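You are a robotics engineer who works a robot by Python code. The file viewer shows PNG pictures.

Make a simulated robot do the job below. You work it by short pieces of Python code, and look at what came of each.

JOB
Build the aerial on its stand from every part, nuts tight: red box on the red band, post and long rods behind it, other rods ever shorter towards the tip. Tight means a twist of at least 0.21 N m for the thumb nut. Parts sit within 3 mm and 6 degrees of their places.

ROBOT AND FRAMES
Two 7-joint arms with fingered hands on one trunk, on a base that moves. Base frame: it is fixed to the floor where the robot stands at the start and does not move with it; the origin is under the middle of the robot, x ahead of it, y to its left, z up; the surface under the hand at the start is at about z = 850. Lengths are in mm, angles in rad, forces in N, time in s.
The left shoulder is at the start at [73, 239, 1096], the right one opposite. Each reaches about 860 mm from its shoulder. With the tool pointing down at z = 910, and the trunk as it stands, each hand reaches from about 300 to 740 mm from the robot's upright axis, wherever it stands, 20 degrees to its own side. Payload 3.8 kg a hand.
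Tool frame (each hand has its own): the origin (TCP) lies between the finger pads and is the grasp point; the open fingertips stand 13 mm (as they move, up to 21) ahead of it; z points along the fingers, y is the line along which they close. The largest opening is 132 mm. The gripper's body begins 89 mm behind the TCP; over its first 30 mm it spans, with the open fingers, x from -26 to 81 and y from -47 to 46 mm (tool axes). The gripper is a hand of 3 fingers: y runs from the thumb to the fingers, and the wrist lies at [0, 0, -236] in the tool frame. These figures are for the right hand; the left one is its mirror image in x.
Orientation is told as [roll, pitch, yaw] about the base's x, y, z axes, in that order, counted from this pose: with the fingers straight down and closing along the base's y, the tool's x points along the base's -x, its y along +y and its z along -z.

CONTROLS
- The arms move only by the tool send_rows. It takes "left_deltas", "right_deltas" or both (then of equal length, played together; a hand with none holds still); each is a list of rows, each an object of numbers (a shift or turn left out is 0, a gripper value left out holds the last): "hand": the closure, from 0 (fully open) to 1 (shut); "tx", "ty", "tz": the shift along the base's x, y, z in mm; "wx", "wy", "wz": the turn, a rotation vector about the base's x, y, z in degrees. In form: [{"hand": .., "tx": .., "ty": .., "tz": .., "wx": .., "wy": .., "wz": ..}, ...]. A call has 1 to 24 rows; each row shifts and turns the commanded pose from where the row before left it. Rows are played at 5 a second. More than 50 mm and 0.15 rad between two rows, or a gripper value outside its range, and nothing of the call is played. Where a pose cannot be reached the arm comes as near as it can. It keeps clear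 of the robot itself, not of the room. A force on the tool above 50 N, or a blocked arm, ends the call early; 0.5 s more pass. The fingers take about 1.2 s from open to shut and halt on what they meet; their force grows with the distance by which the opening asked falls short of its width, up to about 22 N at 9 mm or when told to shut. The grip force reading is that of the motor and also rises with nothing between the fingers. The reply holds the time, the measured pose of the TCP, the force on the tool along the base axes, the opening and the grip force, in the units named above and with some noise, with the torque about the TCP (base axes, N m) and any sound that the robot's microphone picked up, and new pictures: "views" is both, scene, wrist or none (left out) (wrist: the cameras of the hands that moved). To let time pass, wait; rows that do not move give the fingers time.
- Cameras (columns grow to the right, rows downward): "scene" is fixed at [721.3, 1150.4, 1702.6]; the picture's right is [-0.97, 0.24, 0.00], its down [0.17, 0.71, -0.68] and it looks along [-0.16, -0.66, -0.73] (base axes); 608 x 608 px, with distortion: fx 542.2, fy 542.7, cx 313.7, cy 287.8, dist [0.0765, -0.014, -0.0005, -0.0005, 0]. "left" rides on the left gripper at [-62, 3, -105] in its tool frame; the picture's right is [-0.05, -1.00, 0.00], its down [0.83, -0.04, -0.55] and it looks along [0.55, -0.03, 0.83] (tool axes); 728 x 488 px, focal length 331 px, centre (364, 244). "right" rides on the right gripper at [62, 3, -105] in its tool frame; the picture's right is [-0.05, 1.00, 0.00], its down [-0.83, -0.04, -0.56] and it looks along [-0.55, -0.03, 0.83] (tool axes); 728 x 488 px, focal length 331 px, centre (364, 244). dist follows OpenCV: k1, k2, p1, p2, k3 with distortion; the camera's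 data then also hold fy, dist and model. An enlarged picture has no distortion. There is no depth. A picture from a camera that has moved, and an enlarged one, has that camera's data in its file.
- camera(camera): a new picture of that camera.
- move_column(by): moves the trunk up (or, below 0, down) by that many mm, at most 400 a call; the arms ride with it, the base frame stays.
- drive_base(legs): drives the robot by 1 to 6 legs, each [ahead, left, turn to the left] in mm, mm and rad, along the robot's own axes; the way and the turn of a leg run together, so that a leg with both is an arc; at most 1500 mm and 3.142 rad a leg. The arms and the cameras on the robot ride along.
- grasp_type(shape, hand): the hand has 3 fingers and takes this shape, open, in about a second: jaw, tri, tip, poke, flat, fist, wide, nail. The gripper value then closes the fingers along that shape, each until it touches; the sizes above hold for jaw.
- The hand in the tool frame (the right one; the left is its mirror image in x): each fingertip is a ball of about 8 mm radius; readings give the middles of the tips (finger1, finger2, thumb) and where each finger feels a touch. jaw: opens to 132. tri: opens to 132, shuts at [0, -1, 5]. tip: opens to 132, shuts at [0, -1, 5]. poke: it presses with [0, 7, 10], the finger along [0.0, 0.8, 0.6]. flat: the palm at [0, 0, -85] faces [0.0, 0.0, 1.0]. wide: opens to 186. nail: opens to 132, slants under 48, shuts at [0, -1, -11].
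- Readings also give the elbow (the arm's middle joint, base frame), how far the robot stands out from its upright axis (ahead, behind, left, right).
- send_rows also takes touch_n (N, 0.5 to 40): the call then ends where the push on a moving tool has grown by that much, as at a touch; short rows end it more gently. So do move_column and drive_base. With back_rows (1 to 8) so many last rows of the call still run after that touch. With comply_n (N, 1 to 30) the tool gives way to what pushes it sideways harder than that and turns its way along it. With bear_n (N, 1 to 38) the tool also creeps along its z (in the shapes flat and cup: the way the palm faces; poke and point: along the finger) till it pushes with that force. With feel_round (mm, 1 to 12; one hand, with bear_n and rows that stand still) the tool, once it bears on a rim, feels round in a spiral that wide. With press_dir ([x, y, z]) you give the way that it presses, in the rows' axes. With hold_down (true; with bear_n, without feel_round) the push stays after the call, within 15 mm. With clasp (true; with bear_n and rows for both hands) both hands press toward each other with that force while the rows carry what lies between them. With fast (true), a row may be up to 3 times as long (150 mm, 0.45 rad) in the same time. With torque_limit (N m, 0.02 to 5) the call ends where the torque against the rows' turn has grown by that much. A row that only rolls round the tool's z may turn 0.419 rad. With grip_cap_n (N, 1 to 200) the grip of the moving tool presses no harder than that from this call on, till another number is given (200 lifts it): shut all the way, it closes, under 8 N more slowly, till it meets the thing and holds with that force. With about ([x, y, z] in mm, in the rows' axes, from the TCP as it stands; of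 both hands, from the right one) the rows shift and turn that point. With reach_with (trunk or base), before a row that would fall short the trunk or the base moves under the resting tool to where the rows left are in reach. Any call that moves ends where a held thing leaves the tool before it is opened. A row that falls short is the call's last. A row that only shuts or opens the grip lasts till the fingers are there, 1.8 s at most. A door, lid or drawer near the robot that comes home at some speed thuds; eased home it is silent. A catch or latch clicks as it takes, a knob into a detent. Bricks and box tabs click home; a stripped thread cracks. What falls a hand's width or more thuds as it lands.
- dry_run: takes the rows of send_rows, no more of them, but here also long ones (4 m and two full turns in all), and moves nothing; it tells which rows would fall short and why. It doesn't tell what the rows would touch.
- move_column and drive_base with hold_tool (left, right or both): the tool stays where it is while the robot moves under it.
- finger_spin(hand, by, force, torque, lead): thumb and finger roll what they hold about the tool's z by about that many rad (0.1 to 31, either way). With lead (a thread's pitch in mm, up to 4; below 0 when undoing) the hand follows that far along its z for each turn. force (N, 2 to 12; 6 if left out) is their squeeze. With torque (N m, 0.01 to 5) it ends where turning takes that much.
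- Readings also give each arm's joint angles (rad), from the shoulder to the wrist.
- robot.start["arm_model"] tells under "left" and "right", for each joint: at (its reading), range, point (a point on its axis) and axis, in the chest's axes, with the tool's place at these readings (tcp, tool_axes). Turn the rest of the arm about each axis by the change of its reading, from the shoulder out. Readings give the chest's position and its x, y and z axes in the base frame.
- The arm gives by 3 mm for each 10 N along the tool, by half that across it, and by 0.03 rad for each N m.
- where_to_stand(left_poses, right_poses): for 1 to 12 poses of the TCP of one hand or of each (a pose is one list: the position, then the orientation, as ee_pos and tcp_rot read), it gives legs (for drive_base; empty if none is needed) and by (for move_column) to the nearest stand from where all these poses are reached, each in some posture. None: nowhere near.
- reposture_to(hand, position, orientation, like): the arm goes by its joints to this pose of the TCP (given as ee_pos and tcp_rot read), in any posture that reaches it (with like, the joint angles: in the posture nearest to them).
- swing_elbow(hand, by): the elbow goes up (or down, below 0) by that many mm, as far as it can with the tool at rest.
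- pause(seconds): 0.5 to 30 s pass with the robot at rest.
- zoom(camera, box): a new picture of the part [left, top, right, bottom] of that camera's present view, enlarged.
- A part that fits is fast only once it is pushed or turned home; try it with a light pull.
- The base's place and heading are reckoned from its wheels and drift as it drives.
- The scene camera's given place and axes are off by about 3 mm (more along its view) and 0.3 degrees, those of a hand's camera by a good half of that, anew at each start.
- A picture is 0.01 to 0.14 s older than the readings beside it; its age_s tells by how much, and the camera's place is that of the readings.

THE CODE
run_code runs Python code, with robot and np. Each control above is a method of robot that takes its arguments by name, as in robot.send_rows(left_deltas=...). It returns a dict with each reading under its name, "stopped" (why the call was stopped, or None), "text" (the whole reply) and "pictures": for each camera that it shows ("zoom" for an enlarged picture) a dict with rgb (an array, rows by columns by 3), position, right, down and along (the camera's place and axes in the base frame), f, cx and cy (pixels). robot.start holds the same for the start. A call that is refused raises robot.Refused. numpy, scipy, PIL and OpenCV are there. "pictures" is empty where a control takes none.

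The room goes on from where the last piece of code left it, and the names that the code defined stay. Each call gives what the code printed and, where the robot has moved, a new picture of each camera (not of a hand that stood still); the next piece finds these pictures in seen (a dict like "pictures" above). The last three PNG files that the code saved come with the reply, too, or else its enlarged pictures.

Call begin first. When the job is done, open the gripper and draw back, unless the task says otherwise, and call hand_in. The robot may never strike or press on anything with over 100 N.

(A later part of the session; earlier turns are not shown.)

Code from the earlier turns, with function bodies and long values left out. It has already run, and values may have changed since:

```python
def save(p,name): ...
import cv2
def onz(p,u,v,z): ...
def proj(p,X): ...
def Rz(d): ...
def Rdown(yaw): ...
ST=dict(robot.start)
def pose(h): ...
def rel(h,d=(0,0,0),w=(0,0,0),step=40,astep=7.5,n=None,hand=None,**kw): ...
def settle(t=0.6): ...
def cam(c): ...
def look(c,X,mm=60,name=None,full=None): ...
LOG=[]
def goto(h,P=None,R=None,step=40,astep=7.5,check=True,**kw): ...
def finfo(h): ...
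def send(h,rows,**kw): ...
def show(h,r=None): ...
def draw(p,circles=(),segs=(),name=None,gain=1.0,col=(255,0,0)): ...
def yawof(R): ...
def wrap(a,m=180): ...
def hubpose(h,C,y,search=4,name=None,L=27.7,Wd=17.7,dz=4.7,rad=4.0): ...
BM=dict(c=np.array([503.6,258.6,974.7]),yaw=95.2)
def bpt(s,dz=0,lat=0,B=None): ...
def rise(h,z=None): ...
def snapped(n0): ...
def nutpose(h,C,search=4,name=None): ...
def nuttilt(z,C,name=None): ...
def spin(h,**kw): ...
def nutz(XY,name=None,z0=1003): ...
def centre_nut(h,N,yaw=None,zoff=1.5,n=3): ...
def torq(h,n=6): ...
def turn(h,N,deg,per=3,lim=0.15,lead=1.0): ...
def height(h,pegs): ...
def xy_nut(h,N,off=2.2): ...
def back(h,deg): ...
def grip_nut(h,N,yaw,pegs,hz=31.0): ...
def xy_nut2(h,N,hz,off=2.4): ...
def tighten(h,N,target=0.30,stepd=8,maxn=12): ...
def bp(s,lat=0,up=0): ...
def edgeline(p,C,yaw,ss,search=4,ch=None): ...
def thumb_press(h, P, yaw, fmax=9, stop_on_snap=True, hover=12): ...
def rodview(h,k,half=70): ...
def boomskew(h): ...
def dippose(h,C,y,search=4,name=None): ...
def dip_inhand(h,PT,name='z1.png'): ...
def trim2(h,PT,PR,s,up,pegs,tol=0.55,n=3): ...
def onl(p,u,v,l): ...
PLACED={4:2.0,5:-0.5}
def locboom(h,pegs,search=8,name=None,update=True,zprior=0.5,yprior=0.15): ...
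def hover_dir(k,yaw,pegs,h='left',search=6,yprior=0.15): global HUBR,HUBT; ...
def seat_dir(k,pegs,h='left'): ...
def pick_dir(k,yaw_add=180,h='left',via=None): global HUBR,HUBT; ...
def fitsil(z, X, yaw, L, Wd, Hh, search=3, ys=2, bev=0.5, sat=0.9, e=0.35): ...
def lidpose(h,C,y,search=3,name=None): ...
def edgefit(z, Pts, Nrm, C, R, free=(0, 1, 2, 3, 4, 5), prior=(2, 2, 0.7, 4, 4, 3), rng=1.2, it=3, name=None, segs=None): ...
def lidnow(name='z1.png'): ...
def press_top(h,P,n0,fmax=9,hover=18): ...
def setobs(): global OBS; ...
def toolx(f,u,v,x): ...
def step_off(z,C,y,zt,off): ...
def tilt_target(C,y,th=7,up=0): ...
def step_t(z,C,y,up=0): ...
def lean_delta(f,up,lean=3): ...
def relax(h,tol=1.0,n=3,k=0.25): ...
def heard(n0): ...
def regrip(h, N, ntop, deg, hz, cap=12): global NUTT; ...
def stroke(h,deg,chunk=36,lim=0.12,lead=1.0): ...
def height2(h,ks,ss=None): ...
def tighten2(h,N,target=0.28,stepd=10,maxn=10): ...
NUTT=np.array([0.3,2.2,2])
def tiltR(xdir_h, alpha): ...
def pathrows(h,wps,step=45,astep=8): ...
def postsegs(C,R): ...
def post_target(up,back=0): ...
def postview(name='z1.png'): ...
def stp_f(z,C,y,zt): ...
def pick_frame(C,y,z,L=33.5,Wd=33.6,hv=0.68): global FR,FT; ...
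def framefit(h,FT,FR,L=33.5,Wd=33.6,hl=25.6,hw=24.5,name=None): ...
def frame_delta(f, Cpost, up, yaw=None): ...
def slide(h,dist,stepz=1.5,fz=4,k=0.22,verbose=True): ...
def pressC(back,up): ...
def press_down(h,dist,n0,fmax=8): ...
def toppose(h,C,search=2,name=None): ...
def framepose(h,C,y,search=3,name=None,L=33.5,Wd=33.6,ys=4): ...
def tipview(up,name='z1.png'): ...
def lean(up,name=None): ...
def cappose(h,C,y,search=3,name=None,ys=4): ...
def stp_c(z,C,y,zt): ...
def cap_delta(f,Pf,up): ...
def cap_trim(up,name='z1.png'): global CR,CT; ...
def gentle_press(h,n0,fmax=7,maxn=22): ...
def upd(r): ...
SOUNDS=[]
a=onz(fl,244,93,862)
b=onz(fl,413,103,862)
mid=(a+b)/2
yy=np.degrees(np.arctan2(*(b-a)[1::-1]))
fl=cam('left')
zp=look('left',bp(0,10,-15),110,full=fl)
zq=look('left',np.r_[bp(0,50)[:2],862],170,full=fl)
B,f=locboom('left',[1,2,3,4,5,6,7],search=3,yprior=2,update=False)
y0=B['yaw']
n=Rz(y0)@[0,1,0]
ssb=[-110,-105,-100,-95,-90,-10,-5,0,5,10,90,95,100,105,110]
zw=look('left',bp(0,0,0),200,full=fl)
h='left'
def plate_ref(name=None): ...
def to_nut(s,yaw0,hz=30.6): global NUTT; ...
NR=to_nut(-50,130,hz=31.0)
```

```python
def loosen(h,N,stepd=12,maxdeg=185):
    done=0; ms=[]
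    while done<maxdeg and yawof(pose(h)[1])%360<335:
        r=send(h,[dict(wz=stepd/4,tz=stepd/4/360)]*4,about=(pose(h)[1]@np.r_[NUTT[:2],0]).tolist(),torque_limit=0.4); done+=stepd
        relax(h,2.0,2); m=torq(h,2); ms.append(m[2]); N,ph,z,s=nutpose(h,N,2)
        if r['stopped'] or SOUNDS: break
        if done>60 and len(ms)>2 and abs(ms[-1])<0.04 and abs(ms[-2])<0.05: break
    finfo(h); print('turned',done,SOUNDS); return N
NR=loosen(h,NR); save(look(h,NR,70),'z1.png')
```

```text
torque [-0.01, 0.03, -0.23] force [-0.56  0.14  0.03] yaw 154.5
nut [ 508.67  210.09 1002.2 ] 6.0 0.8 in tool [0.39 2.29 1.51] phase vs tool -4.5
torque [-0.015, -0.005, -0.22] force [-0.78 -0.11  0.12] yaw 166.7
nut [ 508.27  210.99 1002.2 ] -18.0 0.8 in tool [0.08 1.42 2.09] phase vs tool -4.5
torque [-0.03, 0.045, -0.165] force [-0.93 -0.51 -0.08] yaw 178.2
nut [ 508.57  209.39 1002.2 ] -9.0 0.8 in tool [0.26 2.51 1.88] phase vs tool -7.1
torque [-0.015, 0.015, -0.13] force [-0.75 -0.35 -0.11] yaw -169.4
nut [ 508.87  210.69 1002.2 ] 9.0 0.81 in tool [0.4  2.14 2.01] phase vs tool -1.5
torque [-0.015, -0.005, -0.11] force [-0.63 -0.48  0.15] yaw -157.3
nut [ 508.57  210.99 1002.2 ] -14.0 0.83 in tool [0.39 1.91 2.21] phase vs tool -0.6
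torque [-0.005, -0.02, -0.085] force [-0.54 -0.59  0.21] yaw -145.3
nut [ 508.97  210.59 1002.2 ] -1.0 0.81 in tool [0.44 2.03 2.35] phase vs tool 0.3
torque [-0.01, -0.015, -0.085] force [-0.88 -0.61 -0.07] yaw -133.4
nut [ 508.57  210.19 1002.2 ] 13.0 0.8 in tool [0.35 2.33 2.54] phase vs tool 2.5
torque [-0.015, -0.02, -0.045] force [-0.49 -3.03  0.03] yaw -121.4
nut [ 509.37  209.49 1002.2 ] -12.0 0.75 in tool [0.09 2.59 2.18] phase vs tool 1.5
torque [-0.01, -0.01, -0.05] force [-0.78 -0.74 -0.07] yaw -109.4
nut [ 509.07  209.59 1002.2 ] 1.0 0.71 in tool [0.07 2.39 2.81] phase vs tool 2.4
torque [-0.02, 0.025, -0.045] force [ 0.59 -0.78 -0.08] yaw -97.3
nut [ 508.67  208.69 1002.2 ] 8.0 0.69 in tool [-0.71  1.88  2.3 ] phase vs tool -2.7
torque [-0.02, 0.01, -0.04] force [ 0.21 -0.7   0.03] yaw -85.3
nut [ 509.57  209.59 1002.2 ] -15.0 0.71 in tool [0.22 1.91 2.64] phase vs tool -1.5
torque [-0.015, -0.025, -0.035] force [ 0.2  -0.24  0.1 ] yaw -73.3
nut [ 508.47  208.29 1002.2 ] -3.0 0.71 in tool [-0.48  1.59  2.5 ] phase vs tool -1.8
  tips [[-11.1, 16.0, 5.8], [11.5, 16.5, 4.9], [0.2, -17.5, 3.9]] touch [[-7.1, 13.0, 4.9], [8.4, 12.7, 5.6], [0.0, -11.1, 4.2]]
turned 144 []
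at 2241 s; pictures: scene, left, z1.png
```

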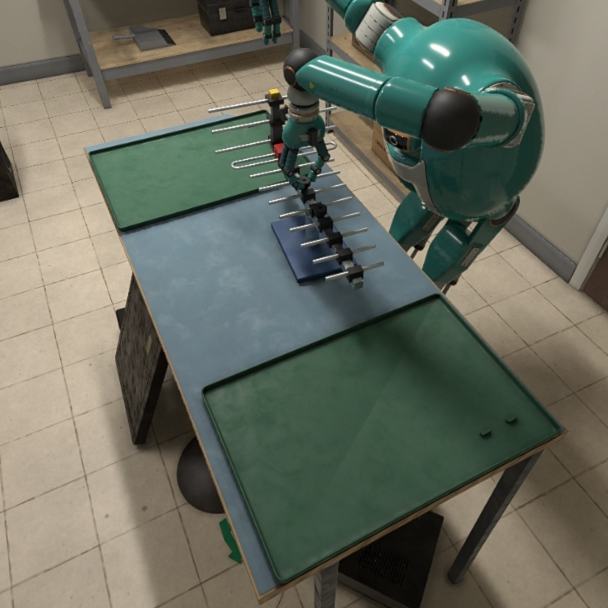

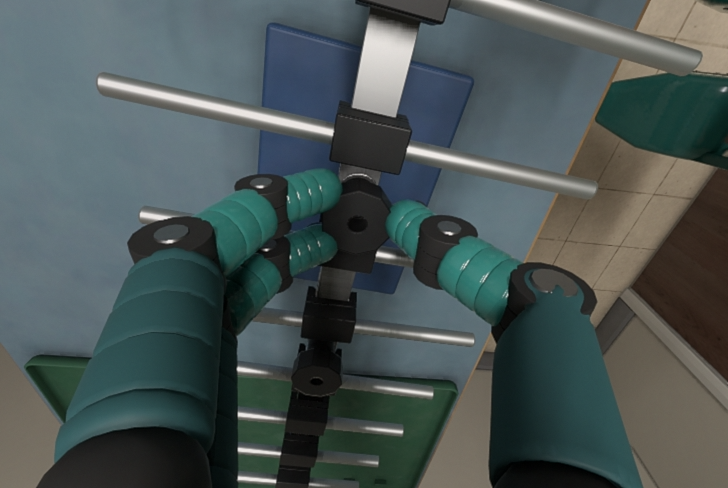

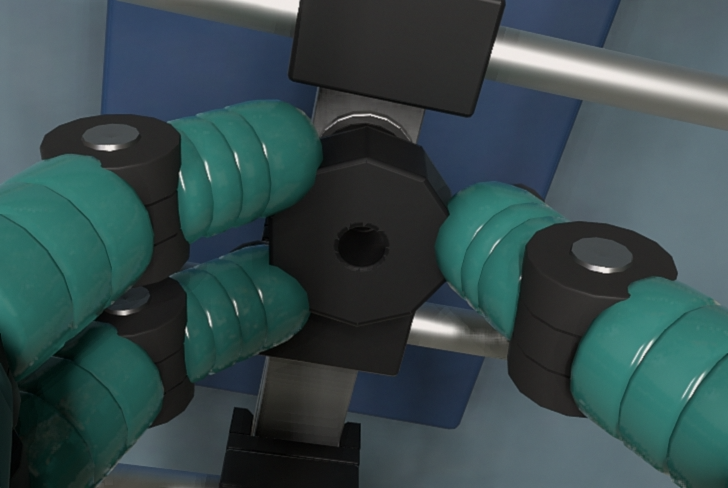

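```python
send(h,[dict(wz=3.0)]*10,about=(pose(h)[1]@np.r_[NUTT[:2],0]).tolist(),torque_limit=0.3); relax(h,2.0,2); torq(h,3)
send(h,[dict(hand=0.78),{}]); rel(h,(0,0,25),step=5,hand=0.75); settle()
NL=to_nut(50,125,hz=31.0); NL=loosen(h,NL); 
if yawof(pose(h)[1])%360<305: send(h,[dict(wz=3.0)]*8,about=(pose(h)[1]@np.r_[NUTT[:2],0]).tolist(),torque_limit=0.3); relax(h,2.0,2); torq(h,3)
send(h,[dict(hand=0.78),{}]); rel(h,(0,0,25),step=5,hand=0.75); settle(); print(SOUNDS); REF1=plate_ref('z1.png')
```

```text
torque [0.01, 0.02, -0.017] force [ 0.15 -0.39  0.13] yaw -43.6
nut [ 498.59  309.74 1002.2 ] 7.0 1.0 in tool [-1.09 -2.48 31.15] phase vs tool -10.2
nut [ 497.49  310.44 1002.2 ] 6.0 0.99 in tool [0.17 2.02 7.99] phase vs tool -0.4
nut [ 497.79  309.34 1002.2 ] 8.0 0.78 in tool [1.09 1.66 3.66] phase vs tool 0.9
left pos [ 499.   311.7 1005.3] rpy [  0.1   0.1 115. ] F [-0.79 -1.19  0.3 ] T [-0.05, 0.01, 0.06] gap 17.9 gf 21.8
  tips [[-11.7, 14.8, 4.8], [11.9, 18.2, 4.3], [-0.2, -17.6, 3.3]] touch [[-7.9, 11.1, 5.6], [8.6, 14.7, 4.8], [-0.1, -10.7, 3.0]]
torque [-0.025, 0.03, 0.04] force [-0.43 -0.61  0.07] yaw 115.0
torque [0.01, 0.005, -0.23] force [0.06 0.82 0.  ] yaw 126.5
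nut [ 497.69  308.94 1002.2 ] 8.0 0.76 in tool [1.09 2.05 2.97] phase vs tool -10.5
torque [-0.005, 0.005, -0.215] force [-0.46  0.3  -0.04] yaw 138.5
nut [ 498.19  309.44 1002.2 ] -5.0 0.77 in tool [1.05 1.65 3.08] phase vs tool 0.5
torque [-0.025, 0.015, -0.17] force [-0.4   0.02 -0.1 ] yaw 150.5
nut [ 497.99  309.64 1002.2 ] -4.0 0.75 in tool [0.63 2.21 2.45] phase vs tool -10.4
torque [-0.02, 0.01, -0.155] force [-2.19  0.4   0.03] yaw 162.7
nut [ 497.29  309.84 1002.2 ] -6.0 0.76 in tool [0.42 1.92 2.97] phase vs tool 11.5
torque [-0.02, 0.03, -0.135] force [-0.73 -0.22  0.15] yaw 174.8
nut [ 497.99  310.34 1002.2 ] -14.0 0.8 in tool [0.97 1.4  2.99] phase vs tool -8.8
torque [-0.015, 0.005, -0.095] force [-0.86  0.04 -0.07] yaw -173.3
nut [ 497.19  309.94 1002.2 ] -10.0 0.78 in tool [0.53 1.51 2.92] phase vs tool -16.8
torque [-0.01, -0.01, -0.085] force [ 0.07 -0.25  0.16] yaw -161.5
nut [ 497.89  309.44 1002.2 ] 1.0 0.82 in tool [1.03 1.57 3.58] phase vs tool -17.3
torque [-0.035, -0.005, -0.065] force [ 0.   -0.39  0.24] yaw -149.4
nut [ 498.19  309.34 1002.2 ] -14.0 0.82 in tool [1.36 2.05 3.63] phase vs tool -8.6
torque [-0.04, -0.01, -0.045] force [-0.18 -1.1   0.11] yaw -137.5
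nut [ 497.19  308.74 1002.2 ] -2.0 0.76 in tool [0.5  2.08 2.27] phase vs tool -8.5
torque [-0.02, -0.045, -0.04] force [-0.2  -0.49  0.11] yaw -125.2
nut [ 496.69  308.84 1002.2 ] 9.0 0.75 in tool [0.35 2.29 2.17] phase vs tool -9.8
torque [0.005, -0.02, -0.02] force [ 0.36 -0.72  0.04] yaw -113.4
nut [ 496.79  310.14 1002.2 ] -12.0 0.73 in tool [1.42 1.57 3.64] phase vs tool -6.6
  tips [[-12.3, 14.1, 5.3], [12.1, 17.8, 5.7], [-0.6, -17.4, 3.9]] touch [[-7.7, 11.3, 5.2], [8.0, 14.3, 4.2], [0.1, -10.8, 4.0]]
turned 132 []
torque [0.007, -0.037, -0.03] force [-0.12 -0.38  0.53] yaw -89.3
[]
at 2308 s; pictures: scene, left, z1.png
```

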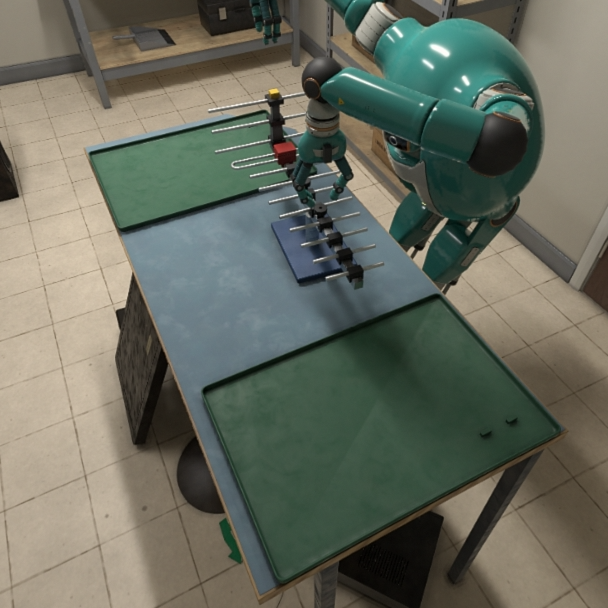

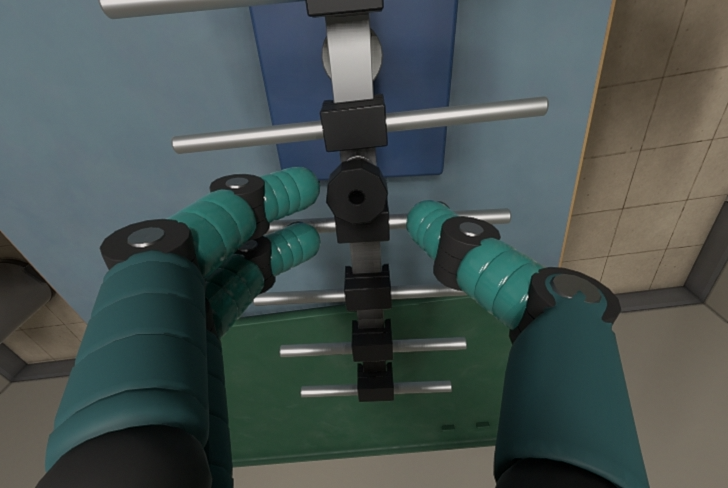

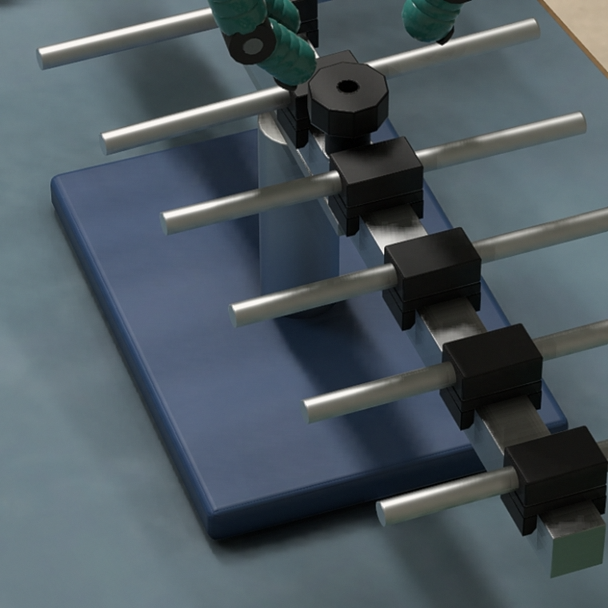

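```python
rise(h,1045); upd(robot.grasp_type(shape='jaw',hand='left')); send(h,[dict(hand=0.35),{},{}],grip_cap_n=200); finfo(h)
Rt=Rdown(BM['yaw']+180); tt=np.array(ST[h+'_fingertips'][2])
def thumb_at(s,lat,up): return bp(s,lat,up)-Rt@tt
goto(h,thumb_at(200,23,60),Rt,step=20); settle()
B,f=locboom(h,[6,7,8],search=3,yprior=0.1,name='z2.png'); BM['c'][2]=973.7
r=goto(h,thumb_at(200,23,-7),Rt,step=4,touch_n=2); settle(); show(h); finfo(h)
REF2=plate_ref('z1.png'); print(SOUNDS)
```

```text
tips [[-11.4, 51.2, 6.8], [12.0, 51.0, 5.1], [-0.2, -51.4, 3.5]] touch None
boom [7, 8] [504.02 257.94 973.59  97.47] max res/sigma 0.5
left pos [506.1 460.5 972.2] rpy [  0.   -0.2 -82.8] F [-0.1   0.25 -0.04] T [0.04, 0.01, -0.01] gap 85.6 gf 0.1
  tips [[-11.4, 51.2, 6.8], [12.0, 51.0, 5.1], [-0.2, -51.4, 3.5]] touch None
[]
at 2319 s; pictures: scene, left, z2.png, z1.png
```

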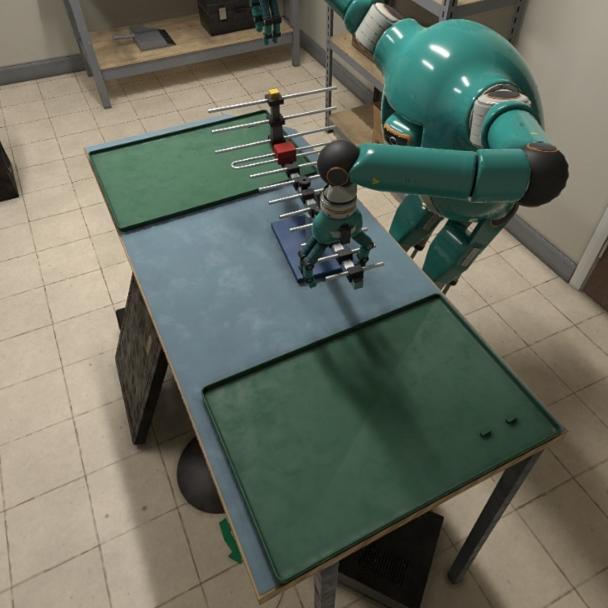

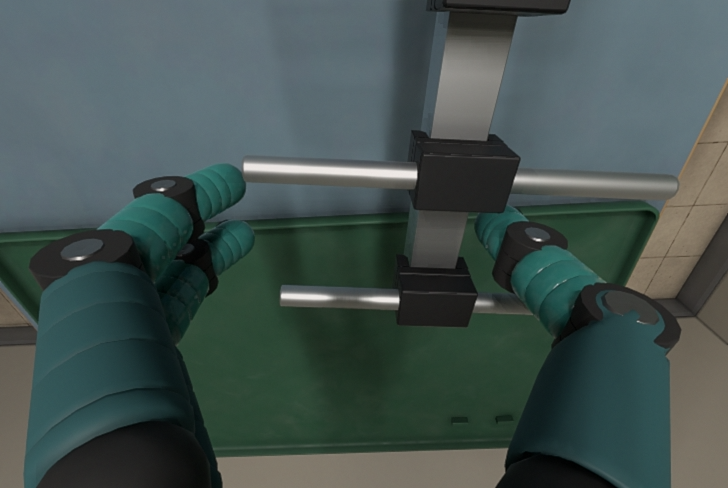

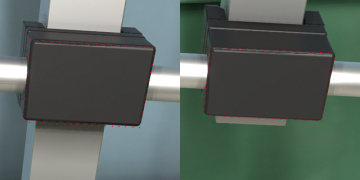

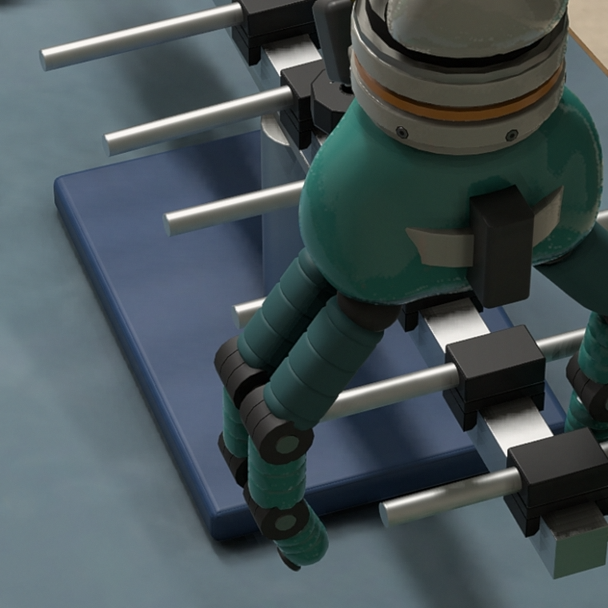

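```python
fs=cam('scene')
TP={'tip':bp(240,0,-5),'cap':bp(-236,0,130),'plate':onz(REF2,57,182,864)}
BOX={k:[float(x) for x in np.r_[proj(fs,X)-50.7,proj(fs,X)+50.7]] for k,X in TP.items()}
def snapz(): return {k:robot.zoom(camera='scene',box=b)['pictures']['zoom'] for k,b in BOX.items()}
Z0=snapz(); elat=Rz(BM['yaw'])@[0,1,0]
def track():
    Z=snapz(); out={}
    for k in TP:
        u,v=np.round(proj(Z0[k],TP[k])).astype(int); w=45
        a=cv2.cvtColor(np.ascontiguousarray(Z0[k]['rgb']).astype(np.uint8),cv2.COLOR_RGB2GRAY); b=cv2.cvtColor(np.ascontiguousarray(Z[k]['rgb']).astype(np.uint8),cv2.COLOR_RGB2GRAY)
        g=lambda x:cv2.Laplacian(cv2.GaussianBlur(x.astype(np.float32),(0,0),2),cv2.CV_32F)
        m=cv2.matchTemplate(g(b)[v-w-25:v+w+25,u-w-25:u+w+25],g(a)[v-w:v+w,u-w:u+w],cv2.TM_CCOEFF_NORMED); j,i=np.unravel_index(m.argmax(),m.shape)
        sub=lambda l,c,r:0.5*(l-r)/(l-2*c+r)
        du=i-25+(sub(m[j,i-1],m[j,i],m[j,i+1]) if 0<i<50 else 0); dv=j-25+(sub(m[j-1,i],m[j,i],m[j+1,i]) if 0<j<50 else 0)
        uv=proj(Z0[k],TP[k]); d=onz(Z0[k],uv[0]+du,uv[1]+dv,TP[k][2])-TP[k]; out[k]=np.round((Rz(BM['yaw']).T@d)[:2],2)
    return out
print(track())
for i in range(20):
    d=-0.7*elat; r=send(h,[dict(tx=float(d[0]),ty=float(d[1])),{},{},{}]); F=np.array(r[h+'_mean force']); t=track()
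    rot=np.degrees((t['tip'][1]-t['cap'][1])/476); print(i,'F',round(F@elat,2),t,'rot',round(rot,2))
    if rot<-0.76 or F@elat>4 or np.abs(t['plate']).max()>0.6 or SOUNDS: break
save(snapz()['tip'],'z1.png')
```

```text
{'tip': array([ 0.07, -0.02]), 'cap': array([ 0.23, -0.03]), 'plate': array([ 0.15, -0.02])}
0 F -0.18 {'tip': array([ 0.08, -0.02]), 'cap': array([ 0.23, -0.03]), 'plate': array([ 0.16, -0.02])} rot 0.0
1 F -0.12 {'tip': array([ 0.08, -0.01]), 'cap': array([ 0.23, -0.03]), 'plate': array([ 0.15, -0.02])} rot 0.0
2 F 0.19 {'tip': array([ 0.07, -0.01]), 'cap': array([ 0.23, -0.03]), 'plate': array([ 0.15, -0.02])} rot 0.0
3 F -0.08 {'tip': array([ 0.07, -0.01]), 'cap': array([ 0.23, -0.03]), 'plate': array([ 0.15, -0.02])} rot 0.0
4 F -0.13 {'tip': array([ 0.08, -0.02]), 'cap': array([ 0.23, -0.03]), 'plate': array([ 0.15, -0.02])} rot 0.0
5 F -0.01 {'tip': array([ 0.07, -0.01]), 'cap': array([ 0.23, -0.03]), 'plate': array([ 0.15, -0.02])} rot 0.0
6 F 0.11 {'tip': array([ 0.08, -0.01]), 'cap': array([ 0.23, -0.03]), 'plate': array([ 0.15, -0.02])} rot 0.0
7 F 0.19 {'tip': array([ 0.1 , -0.03]), 'cap': array([ 0.22, -0.02]), 'plate': array([ 0.15, -0.02])} rot -0.0
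8 F 0.66 {'tip': array([ 0.1 , -0.06]), 'cap': array([0.22, 0.01]), 'plate': array([ 0.16, -0.02])} rot -0.01
9 F 1.36 {'tip': array([ 0.13, -0.28]), 'cap': array([0.19, 0.18]), 'plate': array([ 0.16, -0.02])} rot -0.06
10 F 1.43 {'tip': array([ 0.11, -1.06]), 'cap': array([0.23, 0.76]), 'plate': array([ 0.15, -0.04])} rot -0.22
11 F 1.98 {'tip': array([ 0.15, -1.94]), 'cap': array([0.19, 1.52]), 'plate': array([ 0.17, -0.05])} rot -0.42
12 F 1.27 {'tip': array([ 0.11, -2.48]), 'cap': array([0.17, 2.07]), 'plate': array([ 0.17, -0.06])} rot -0.55
13 F 1.94 {'tip': array([ 0.09, -4.22]), 'cap': array([0.19, 3.47]), 'plate': array([ 0.22, -0.08])} rot -0.93
at 2331 s; pictures: scene, left, z1.png
```

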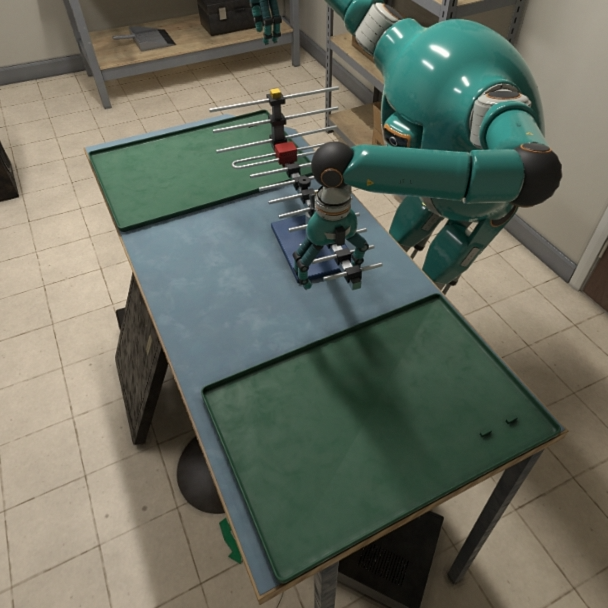

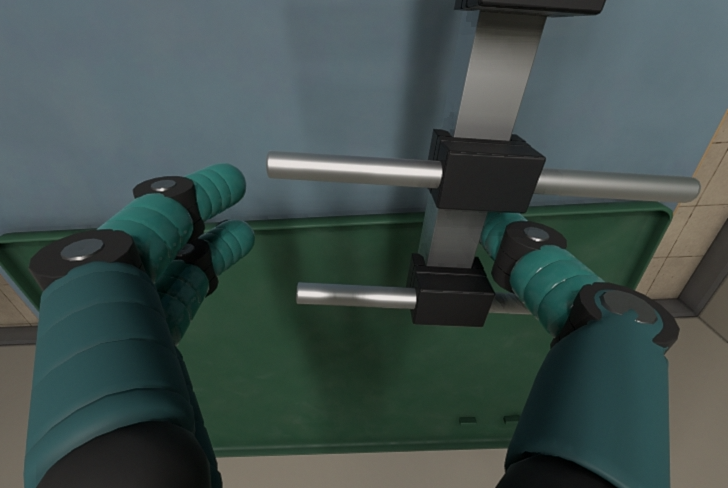

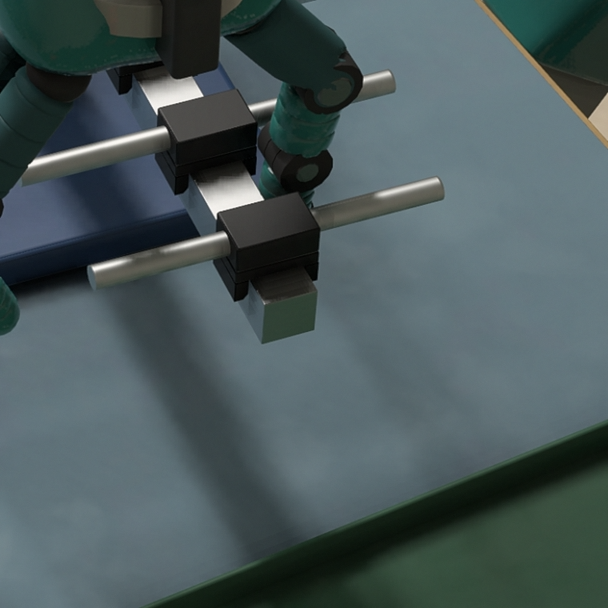

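```python
rel(h,5*elat,step=2); settle(); r=rel(h,(0,0,75),step=5,touch_n=2); settle(); t=track(); print(t, np.degrees((t['tip'][1]-t['cap'][1])/476))
BM.update(c=BM['c']-0.35*elat,yaw=BM['yaw']-0.93); setobs()
upd(robot.grasp_type(shape='tip',hand='left')); send(h,[dict(hand=0.75),{}],grip_cap_n=200)
NL=to_nut(50,325,hz=30.8)
def run_in(h,N,until=0.12):
    for k in range(11):
        if yawof(pose(h)[1])%360<115: break
        dn,tight=stroke(h,18,chunk=18,lim=0.25,lead=0); m=torq(h,3)
        if m[2]>until or tight or SOUNDS: break
    return m
m=run_in(h,NL,0.15); finfo(h); print(SOUNDS)
```

```text
{'tip': array([-0.28, -3.98]), 'cap': array([0.19, 3.46]), 'plate': array([ 0.22, -0.08])} -0.8955474781036397
nut [ 497.58  308.76 1002.2 ] 13.0 0.96 in tool [ 2.    0.32 31.18] phase vs tool 12.0
nut [ 498.08  308.66 1002.2 ] 13.0 0.97 in tool [-0.2   2.18  8.39] phase vs tool 0.3
nut [ 497.48  308.66 1002.2 ] 13.0 0.88 in tool [-0.29  1.82  2.05] phase vs tool 0.2
left pos [ 496.   307.5 1003.9] rpy [ -0.1  -0.3 -23.4] F [ 0.3   0.26 -0.32] T [0.04, -0.03, 0.01] gap 19.4 gf 21.7
  tips [[-11.9, 16.9, 5.7], [12.1, 17.1, 5.5], [-0.2, -17.4, 4.3]] touch [[-10.4, 11.6, 5.5], [9.9, 12.9, 4.4], [-0.8, -11.9, 3.3]]
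torque [0.04, -0.02, 0.035] force [-0.   -0.09 -0.02] yaw -23.4
  turned 18 F [ 0.7  -0.28  0.27] Tz 0.04 z 1004.4
torque [-0.007, -0.033, 0.067] force [ 0.29 -0.39 -0.24] yaw -41.1
  turned 18 F [-0.45 -0.43 -0.4 ] Tz 0.04 z 1004.5
torque [-0.003, -0.017, 0.043] force [-0.63 -0.55 -0.04] yaw -59.2
  turned 18 F [-1.   -0.13  0.14] Tz 0.04 z 1004.9
torque [0.01, -0.0, 0.083] force [-0.68  0.08 -0.13] yaw -77.1
  turned 18 F [-0.14  0.87  0.05] Tz 0.08 z 1003.8
torque [0.007, -0.01, 0.073] force [-0.37  0.87 -0.12] yaw -94.8
  turned 18 F [-0.04  0.97  0.17] Tz 0.08 z 1003.7
torque [0.0, -0.01, 0.093] force [-0.25  0.29 -0.01] yaw -112.9
  turned 18 F [-0.12  0.92  0.01] Tz 0.11 z 1003.9
torque [-0.017, 0.017, 0.14] force [-0.36  0.44  0.1 ] yaw -130.7
  turned 18 F [ 0.21  0.   -0.11] Tz 0.18 z 1003.1
torque [-0.013, 0.007, 0.143] force [-0.19 -0.05 -0.06] yaw -148.8
  turned 18 F [-0.19 -0.52  0.43] Tz 0.21 z 1004.4
torque [-0.017, 0.003, 0.203] force [ 0.1  -0.6   0.06] yaw -166.4
  tips [[-11.5, 18.3, 4.9], [12.1, 15.4, 4.8], [-0.4, -16.0, 3.0]] touch [[-8.2, 14.7, 5.8], [8.3, 10.7, 5.2], [0.3, -10.5, 2.2]]
[]
at 2385 s; pictures: scene, left, 4198_zoom.png, 4207_zoom.png, 4214_zoom.png
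```

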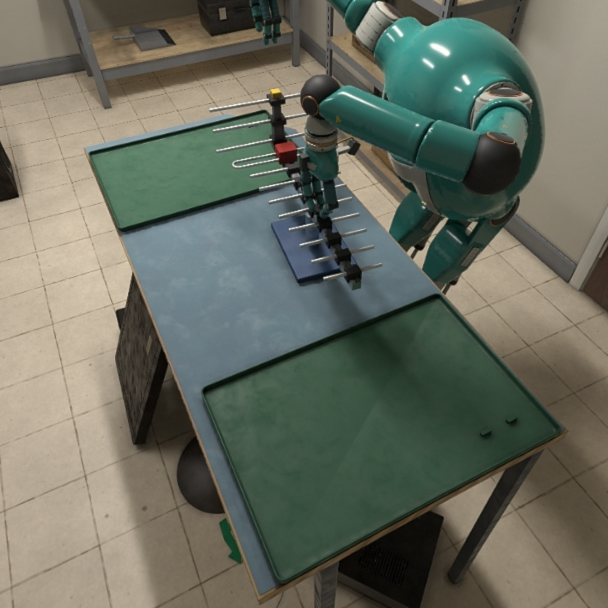

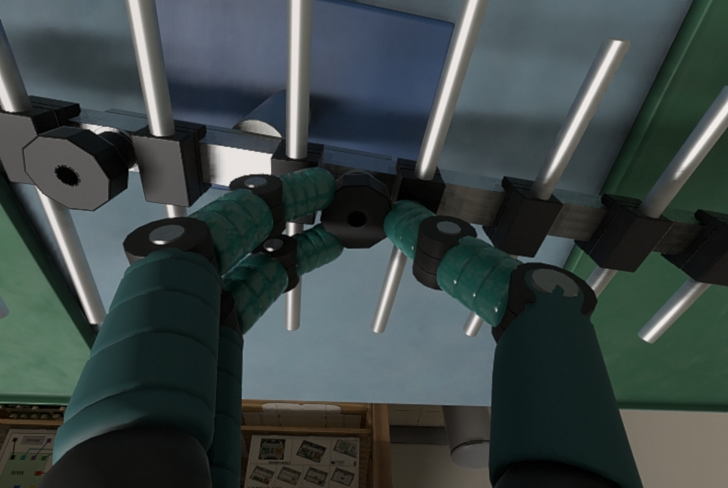

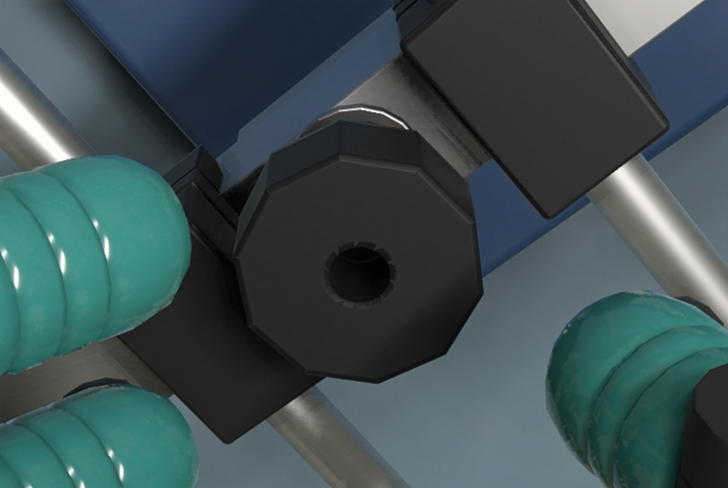

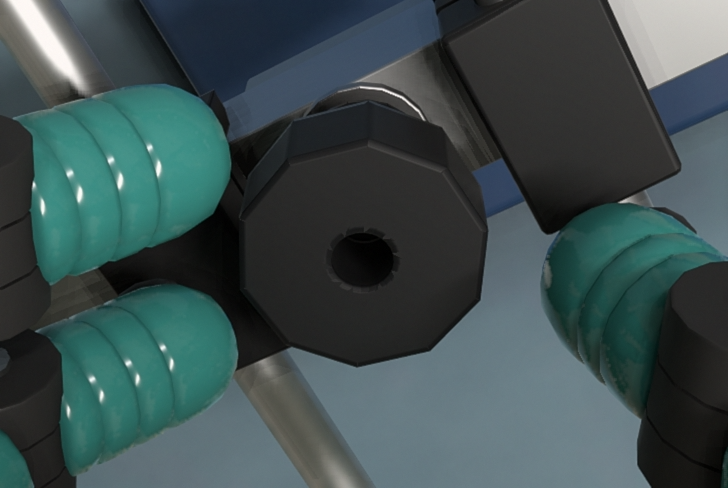

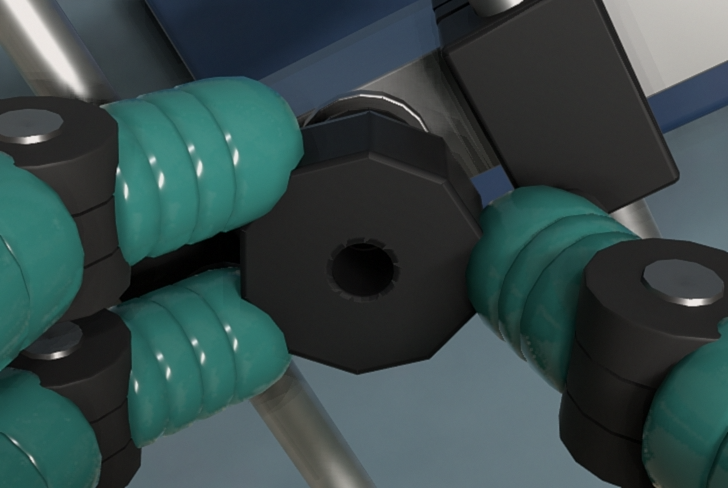

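```python
def release():
    send(h,[dict(wz=1.5)]*2,about=(pose(h)[1]@np.r_[NUTT[:2],0]).tolist()); send(h,[dict(hand=0.78),{}]); rel(h,(0,0,25),step=5,hand=0.75); settle()
release()
NR=to_nut(-50,325,hz=30.8); m=run_in(h,NR,0.15); finfo(h)
def final_tight(N,target=0.295,stepd=8,maxn=10):
    ms=[]
    for i in range(maxn):
        r=send(h,[dict(wz=-stepd/4)]*4,about=(pose(h)[1]@np.r_[NUTT[:2],0]).tolist(),torque_limit=0.36)
        relax(h,2.0,2); m=torq(h,8); ms.append(m[2]); N,ph,z,s=nutpose(h,N,2)
        if m[2]>=target or r['stopped'] or SOUNDS: break
    finfo(h); return N,ms
y=yawof(pose(h)[1])%360; send(h,[dict(wz=1.5)]*2,about=(pose(h)[1]@np.r_[NUTT[:2],0]).tolist())
NR=regrip(h,NR,28.5,36*int((335-y)//36),30.5,cap=200); NR,ms=final_tight(NR); print(SOUNDS); save(look(h,NR,70),'z1.png')
```

```text
nut [ 508.96  208.41 1002.2 ] -9.0 0.95 in tool [ 1.74  0.51 31.01] phase vs tool -9.7
nut [ 508.56  209.41 1002.2 ] -9.0 0.91 in tool [ 1.25  2.54 10.81] phase vs tool 0.1
nut [ 509.06  208.41 1002.2 ] -10.0 0.91 in tool [ 0.41  3.07 10.95] phase vs tool -0.9
nut [ 509.26  208.61 1002.2 ] -9.0 0.9 in tool [ 0.48  1.69 10.45] phase vs tool 0.1
nut [ 509.26  209.41 1002.2 ] -6.0 0.78 in tool [0.18 1.93 2.21] phase vs tool 3.2
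left pos [ 508.   208.4 1004. ] rpy [  0.1  -0.1 -45.3] F [0.2  0.28 0.21] T [0.02, -0.02, -0.05] gap 18.0 gf 15.6
  tips [[-12.0, 15.8, 5.1], [11.5, 17.2, 5.2], [0.7, -17.3, 3.6]] touch [[-6.8, 11.7, 5.4], [8.2, 12.8, 4.8], [-0.1, -10.5, 4.1]]
torque [0.01, -0.01, -0.008] force [-0.23  0.07  0.07] yaw -45.3
  turned 17 F [-0.79 -0.26  0.27] Tz 0.0 z 1004.8
torque [0.01, -0.013, 0.027] force [-0.64  0.1  -0.08] yaw -62.7
  turned 18 F [-0.17  0.36 -0.31] Tz 0.05 z 1004.9
torque [0.003, 0.0, 0.033] force [-0.61  0.48 -0.37] yaw -80.6
  turned 18 F [-0.57  0.5  -0.33] Tz 0.05 z 1005.3
torque [-0.007, -0.017, 0.043] force [-0.85  0.01 -0.18] yaw -98.8
  turned 18 F [-0.39 -0.07 -0.11] Tz 0.06 z 1005.7
torque [-0.02, -0.007, 0.057] force [-0.79  0.03 -0.03] yaw -116.9
  turned 18 F [-0.54  0.35 -0.34] Tz 0.07 z 1005.3
torque [-0.02, -0.01, 0.073] force [-0.55  0.22 -0.09] yaw -134.9
  turned 18 F [-0.4   0.24  0.21] Tz 0.07 z 1004.6
torque [-0.023, 0.0, 0.097] force [-0.79 -0.03 -0.05] yaw -153.0
  turned 18 F [-0.53  0.89  0.27] Tz 0.12 z 1004.8
torque [-0.05, -0.013, 0.17] force [-0.66  0.17 -0.08] yaw -170.7
  tips [[-12.0, 15.8, 5.4], [11.5, 17.2, 5.2], [0.7, -17.3, 3.6]] touch [[-8.4, 12.1, 5.1], [7.6, 12.6, 5.1], [-0.1, -10.9, 3.9]]
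nut [ 509.96  209.71 1002.2 ] 18.0 0.96 in tool [-1.04  1.81  6.15] phase vs tool 6.1
nut [ 510.26  208.91 1002.2 ] 17.0 0.98 in tool [0.41 2.33 6.02] phase vs tool -1.3
nut [ 508.06  209.31 1002.2 ] 14.0 0.87 in tool [1.32 1.93 3.33] phase vs tool -4.2
left pos [ 508.5  206.5 1005.3] rpy [  0.2  -0.1 -17.8] F [0.32 0.17 0.17] T [0.04, 0.01, -0.04] gap 21.0 gf 22.1
  tips [[-12.4, 17.6, 5.2], [11.5, 18.3, 4.7], [-0.3, -17.4, 3.2]] touch [[-6.8, 14.1, 5.1], [9.1, 13.0, 5.3], [0.6, -10.8, 2.8]]
torque [0.014, 0.001, 0.097] force [-1.32  0.33 -0.14] yaw -25.6
nut [ 509.66  210.01 1002.2 ] -18.0 0.8 in tool [0.34 2.41 2.53] phase vs tool 7.7
torque [0.024, -0.01, 0.14] force [-0.59  0.31 -0.14] yaw -33.6
nut [ 508.66  209.31 1002.2 ] 12.0 0.78 in tool [-0.21  2.24  2.66] phase vs tool 9.7
torque [-0.005, 0.001, 0.156] force [-1.12  0.28 -0.67] yaw -41.5
nut [ 509.46  209.41 1002.2 ] 6.0 0.75 in tool [-0.4   2.11  2.83] phase vs tool 11.5
torque [-0.023, 0.015, 0.169] force [-0.38  0.46 -0.06] yaw -49.4
nut [ 509.26  210.71 1002.2 ] 1.0 0.71 in tool [-0.34  1.83  3.57] phase vs tool 14.3
torque [-0.01, 0.019, 0.199] force [-0.2   0.32 -0.19] yaw -57.5
nut [ 509.56  209.01 1002.2 ] -7.0 0.69 in tool [-0.71  1.83  3.23] phase vs tool 14.6
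torque [0.008, 0.019, 0.222] force [-0.95  0.03 -0.54] yaw -65.3
nut [ 509.56  208.31 1002.2 ] -14.0 0.67 in tool [-1.23  1.9   2.63] phase vs tool 15.3
torque [0.004, 0.015, 0.238] force [-0.42  0.23 -0.21] yaw -73.5
nut [ 509.16  209.21 1002.2 ] 16.0 0.64 in tool [-1.8   2.44  2.83] phase vs tool 17.6
torque [0.01, 0.001, 0.258] force [-0.62  0.16 -0.31] yaw -81.2
nut [ 509.06  208.71 1002.2 ] 9.0 0.68 in tool [-1.79  2.14  2.58] phase vs tool -17.7
torque [0.012, -0.03, 0.27] force [ 2.2  -0.48 -0.08] yaw -89.3
nut [ 509.06  209.31 1002.2 ] 3.0 0.67 in tool [-1.62  2.69  3.26] phase vs tool -15.6
torque [0.018, -0.022, 0.296] force [ 0.21 -0.38 -0.28] yaw -97.3
nut [ 508.36  208.91 1002.2 ] -3.0 0.68 in tool [-2.49  3.23  3.42] phase vs tool -13.7
  tips [[-12.1, 17.7, 4.7], [11.9, 15.8, 4.5], [0.1, -15.9, 3.1]] touch [[-7.8, 13.9, 5.0], [8.6, 12.0, 4.8], [0.7, -10.9, 3.2]]
[]
at 2511 s; pictures: scene, left, z1.png
```

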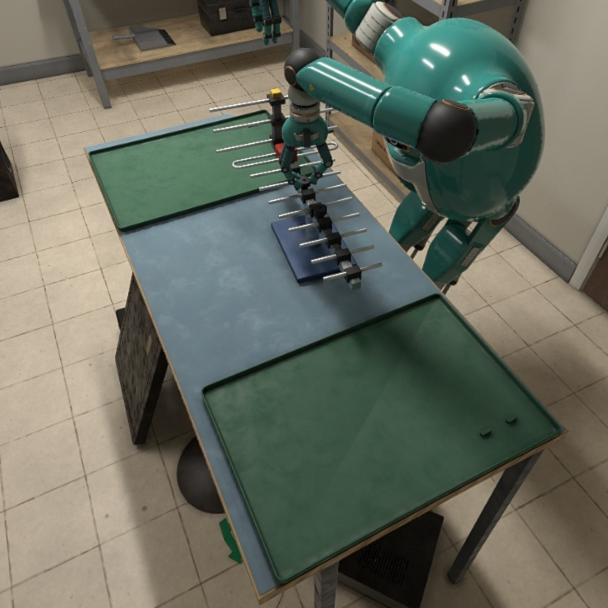

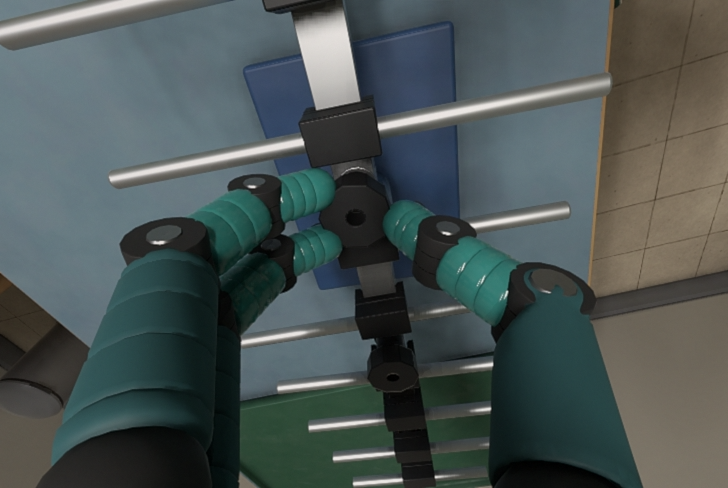

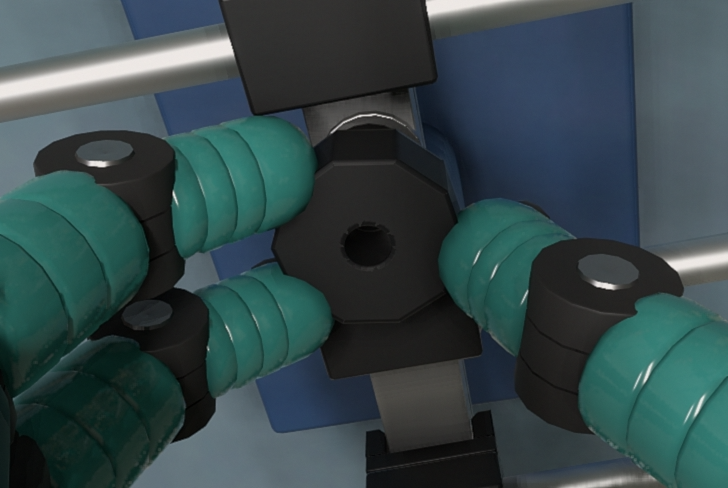

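```python
release(); NL=to_nut(50,325,hz=30.6); NL,ms=final_tight(NL); print(SOUNDS); save(look(h,NL,70),'z1.png')
```

```text
nut [ 498.28  308.66 1002.2 ] 0.0 0.93 in tool [ 0.73  1.95 29.08] phase vs tool -1.2
nut [ 497.68  309.06 1002.2 ] -1.0 0.92 in tool [ 0.03  1.3  10.48] phase vs tool -0.9
nut [ 498.28  308.56 1002.2 ] 0.0 0.92 in tool [ 0.42  2.18 10.38] phase vs tool 0.3
  > heard : pop
nut [ 498.38  309.56 1002.2 ] -2.0 0.8 in tool [-0.35  2.5   1.85] phase vs tool -1.7
left pos [ 496.5  307.8 1003.7] rpy [  0.   -0.2 -36.3] F [0.3 1.1 0.1] T [-0.11, 0.1, -0.1] gap 20.9 gf 22.1
  tips [[-11.9, 15.3, 5.0], [11.5, 18.2, 5.4], [0.6, -16.6, 3.4]] touch [[-7.8, 11.9, 5.3], [7.0, 13.5, 5.0], [-1.7, -14.2, 7.2]]
torque [-0.115, 0.112, -0.075] force [0.23 0.87 0.2 ] yaw -36.3
torque [-0.008, 0.019, 0.205] force [0.42 0.6  0.29] yaw -43.7
nut [ 497.98  309.06 1002.2 ] -5.0 0.76 in tool [-0.38  1.39  1.77] phase vs tool 2.7
  tips [[-11.9, 15.3, 5.0], [12.5, 16.6, 4.5], [0.6, -16.6, 3.4]] touch [[-8.5, 11.6, 5.0], [8.7, 13.7, 4.2], [1.1, -10.7, 2.3]]
[(2528.2, 'pop')]
at 2539 s; pictures: scene, left, z1.png
```

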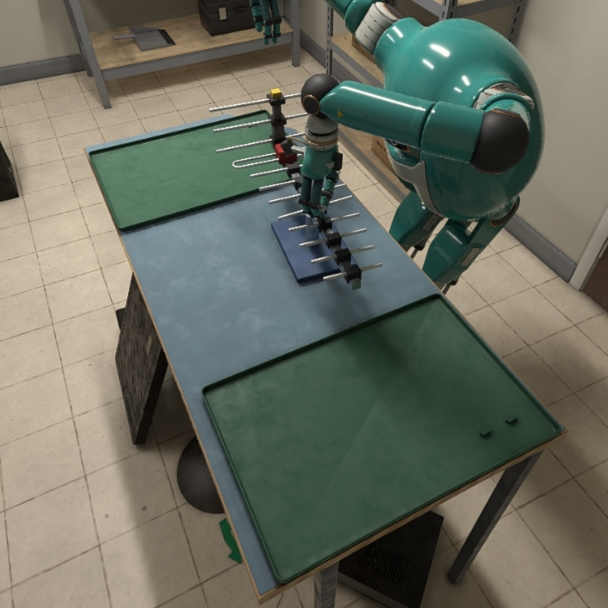

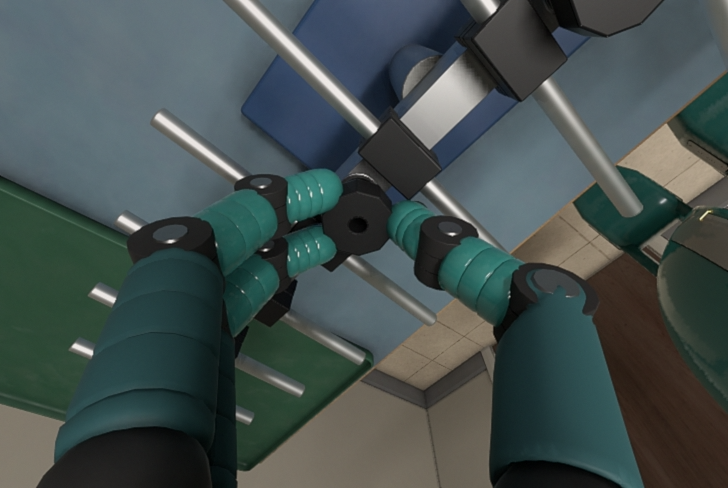

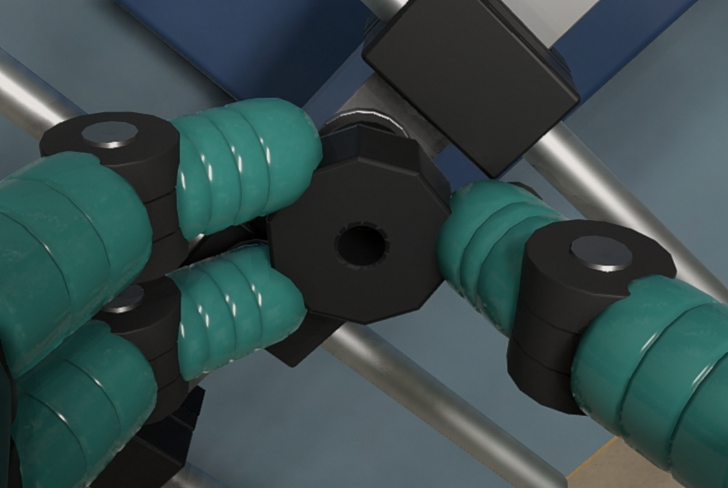

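```python
ALLS=list(SOUNDS); SOUNDS.clear()
NL,ms=final_tight(NL); print(SOUNDS); release(); print(SOUNDS)
rise(h,1050); upd(robot.grasp_type(shape='jaw',hand='left')); send(h,[dict(hand=0.7),{}],grip_cap_n=200)
goto(h,np.r_[bp(75)[:2],1065],Rdown(BM['yaw']+180),step=20); settle(); finfo(h)
C,y,z,s=hubpose(h,bp(25,0,14.5),BM['yaw']+90,3,'z1.png'); print('clip 4 on boom',Rz(BM['yaw']).T@(C-bp(25,0,14.5)),wrap(y-BM['yaw']-90))
PLACED[4]=round(float(wrap(y-BM['yaw']-90)),1)
B,f=locboom(h,[4,5,6,7,8],search=4,yprior=0.3,name='z3.png'); BM['c'][2]=973.7
```

```text
torque [-0.016, 0.032, 0.236] force [-0.55  0.26  0.11] yaw -51.6
nut [ 497.88  308.26 1002.2 ] -11.0 0.77 in tool [-0.43  1.01  1.54] phase vs tool 4.6
torque [-0.02, 0.035, 0.26] force [-0.2  -0.18  0.09] yaw -59.5
nut [ 497.08  308.76 1002.2 ] -19.0 0.77 in tool [-0.37  1.05  1.86] phase vs tool 4.6
torque [-0.003, 0.034, 0.285] force [-0.27 -0.   -0.03] yaw -67.6
nut [ 497.88  308.46 1002.2 ] -4.0 0.73 in tool [-0.57  1.43  1.09] phase vs tool -8.4
torque [-0.011, 0.038, 0.283] force [-0.36 -0.63 -0.02] yaw -75.8
nut [ 497.98  309.46 1002.2 ] 8.0 0.73 in tool [-0.12  1.44  1.  ] phase vs tool 11.9
torque [0.01, 0.03, 0.321] force [ 0.05 -0.37  0.1 ] yaw -83.4
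nut [ 498.08  309.46 1002.2 ] -1.0 0.75 in tool [0.72 1.42 1.7 ] phase vs tool 10.5
  tips [[-11.9, 15.3, 5.0], [12.5, 16.6, 4.5], [0.6, -16.6, 3.4]] touch [[-9.6, 11.4, 5.1], [9.0, 12.9, 4.1], [2.0, -11.2, 3.2]]
[]
[]
  tips [[-10.8, 26.8, 5.1], [12.3, 27.4, 5.7], [0.4, -28.9, 3.8]] touch None
hub [501.32 282.82 988.2 ] 186.2 186.46 score 0.95 rod off -0.39 0.03 16 in tool [-49.57  -1.53  76.54] dyaw 89.39
clip 4 on boom [0.02 0.2  0.  ] -0.08116259904848278
boom [4, 5, 6, 7, 8] [504.05 258.1  974.12  96.55] max res/sigma 0.6
at 2578 s; pictures: scene, left, z1.png, z3.png
```

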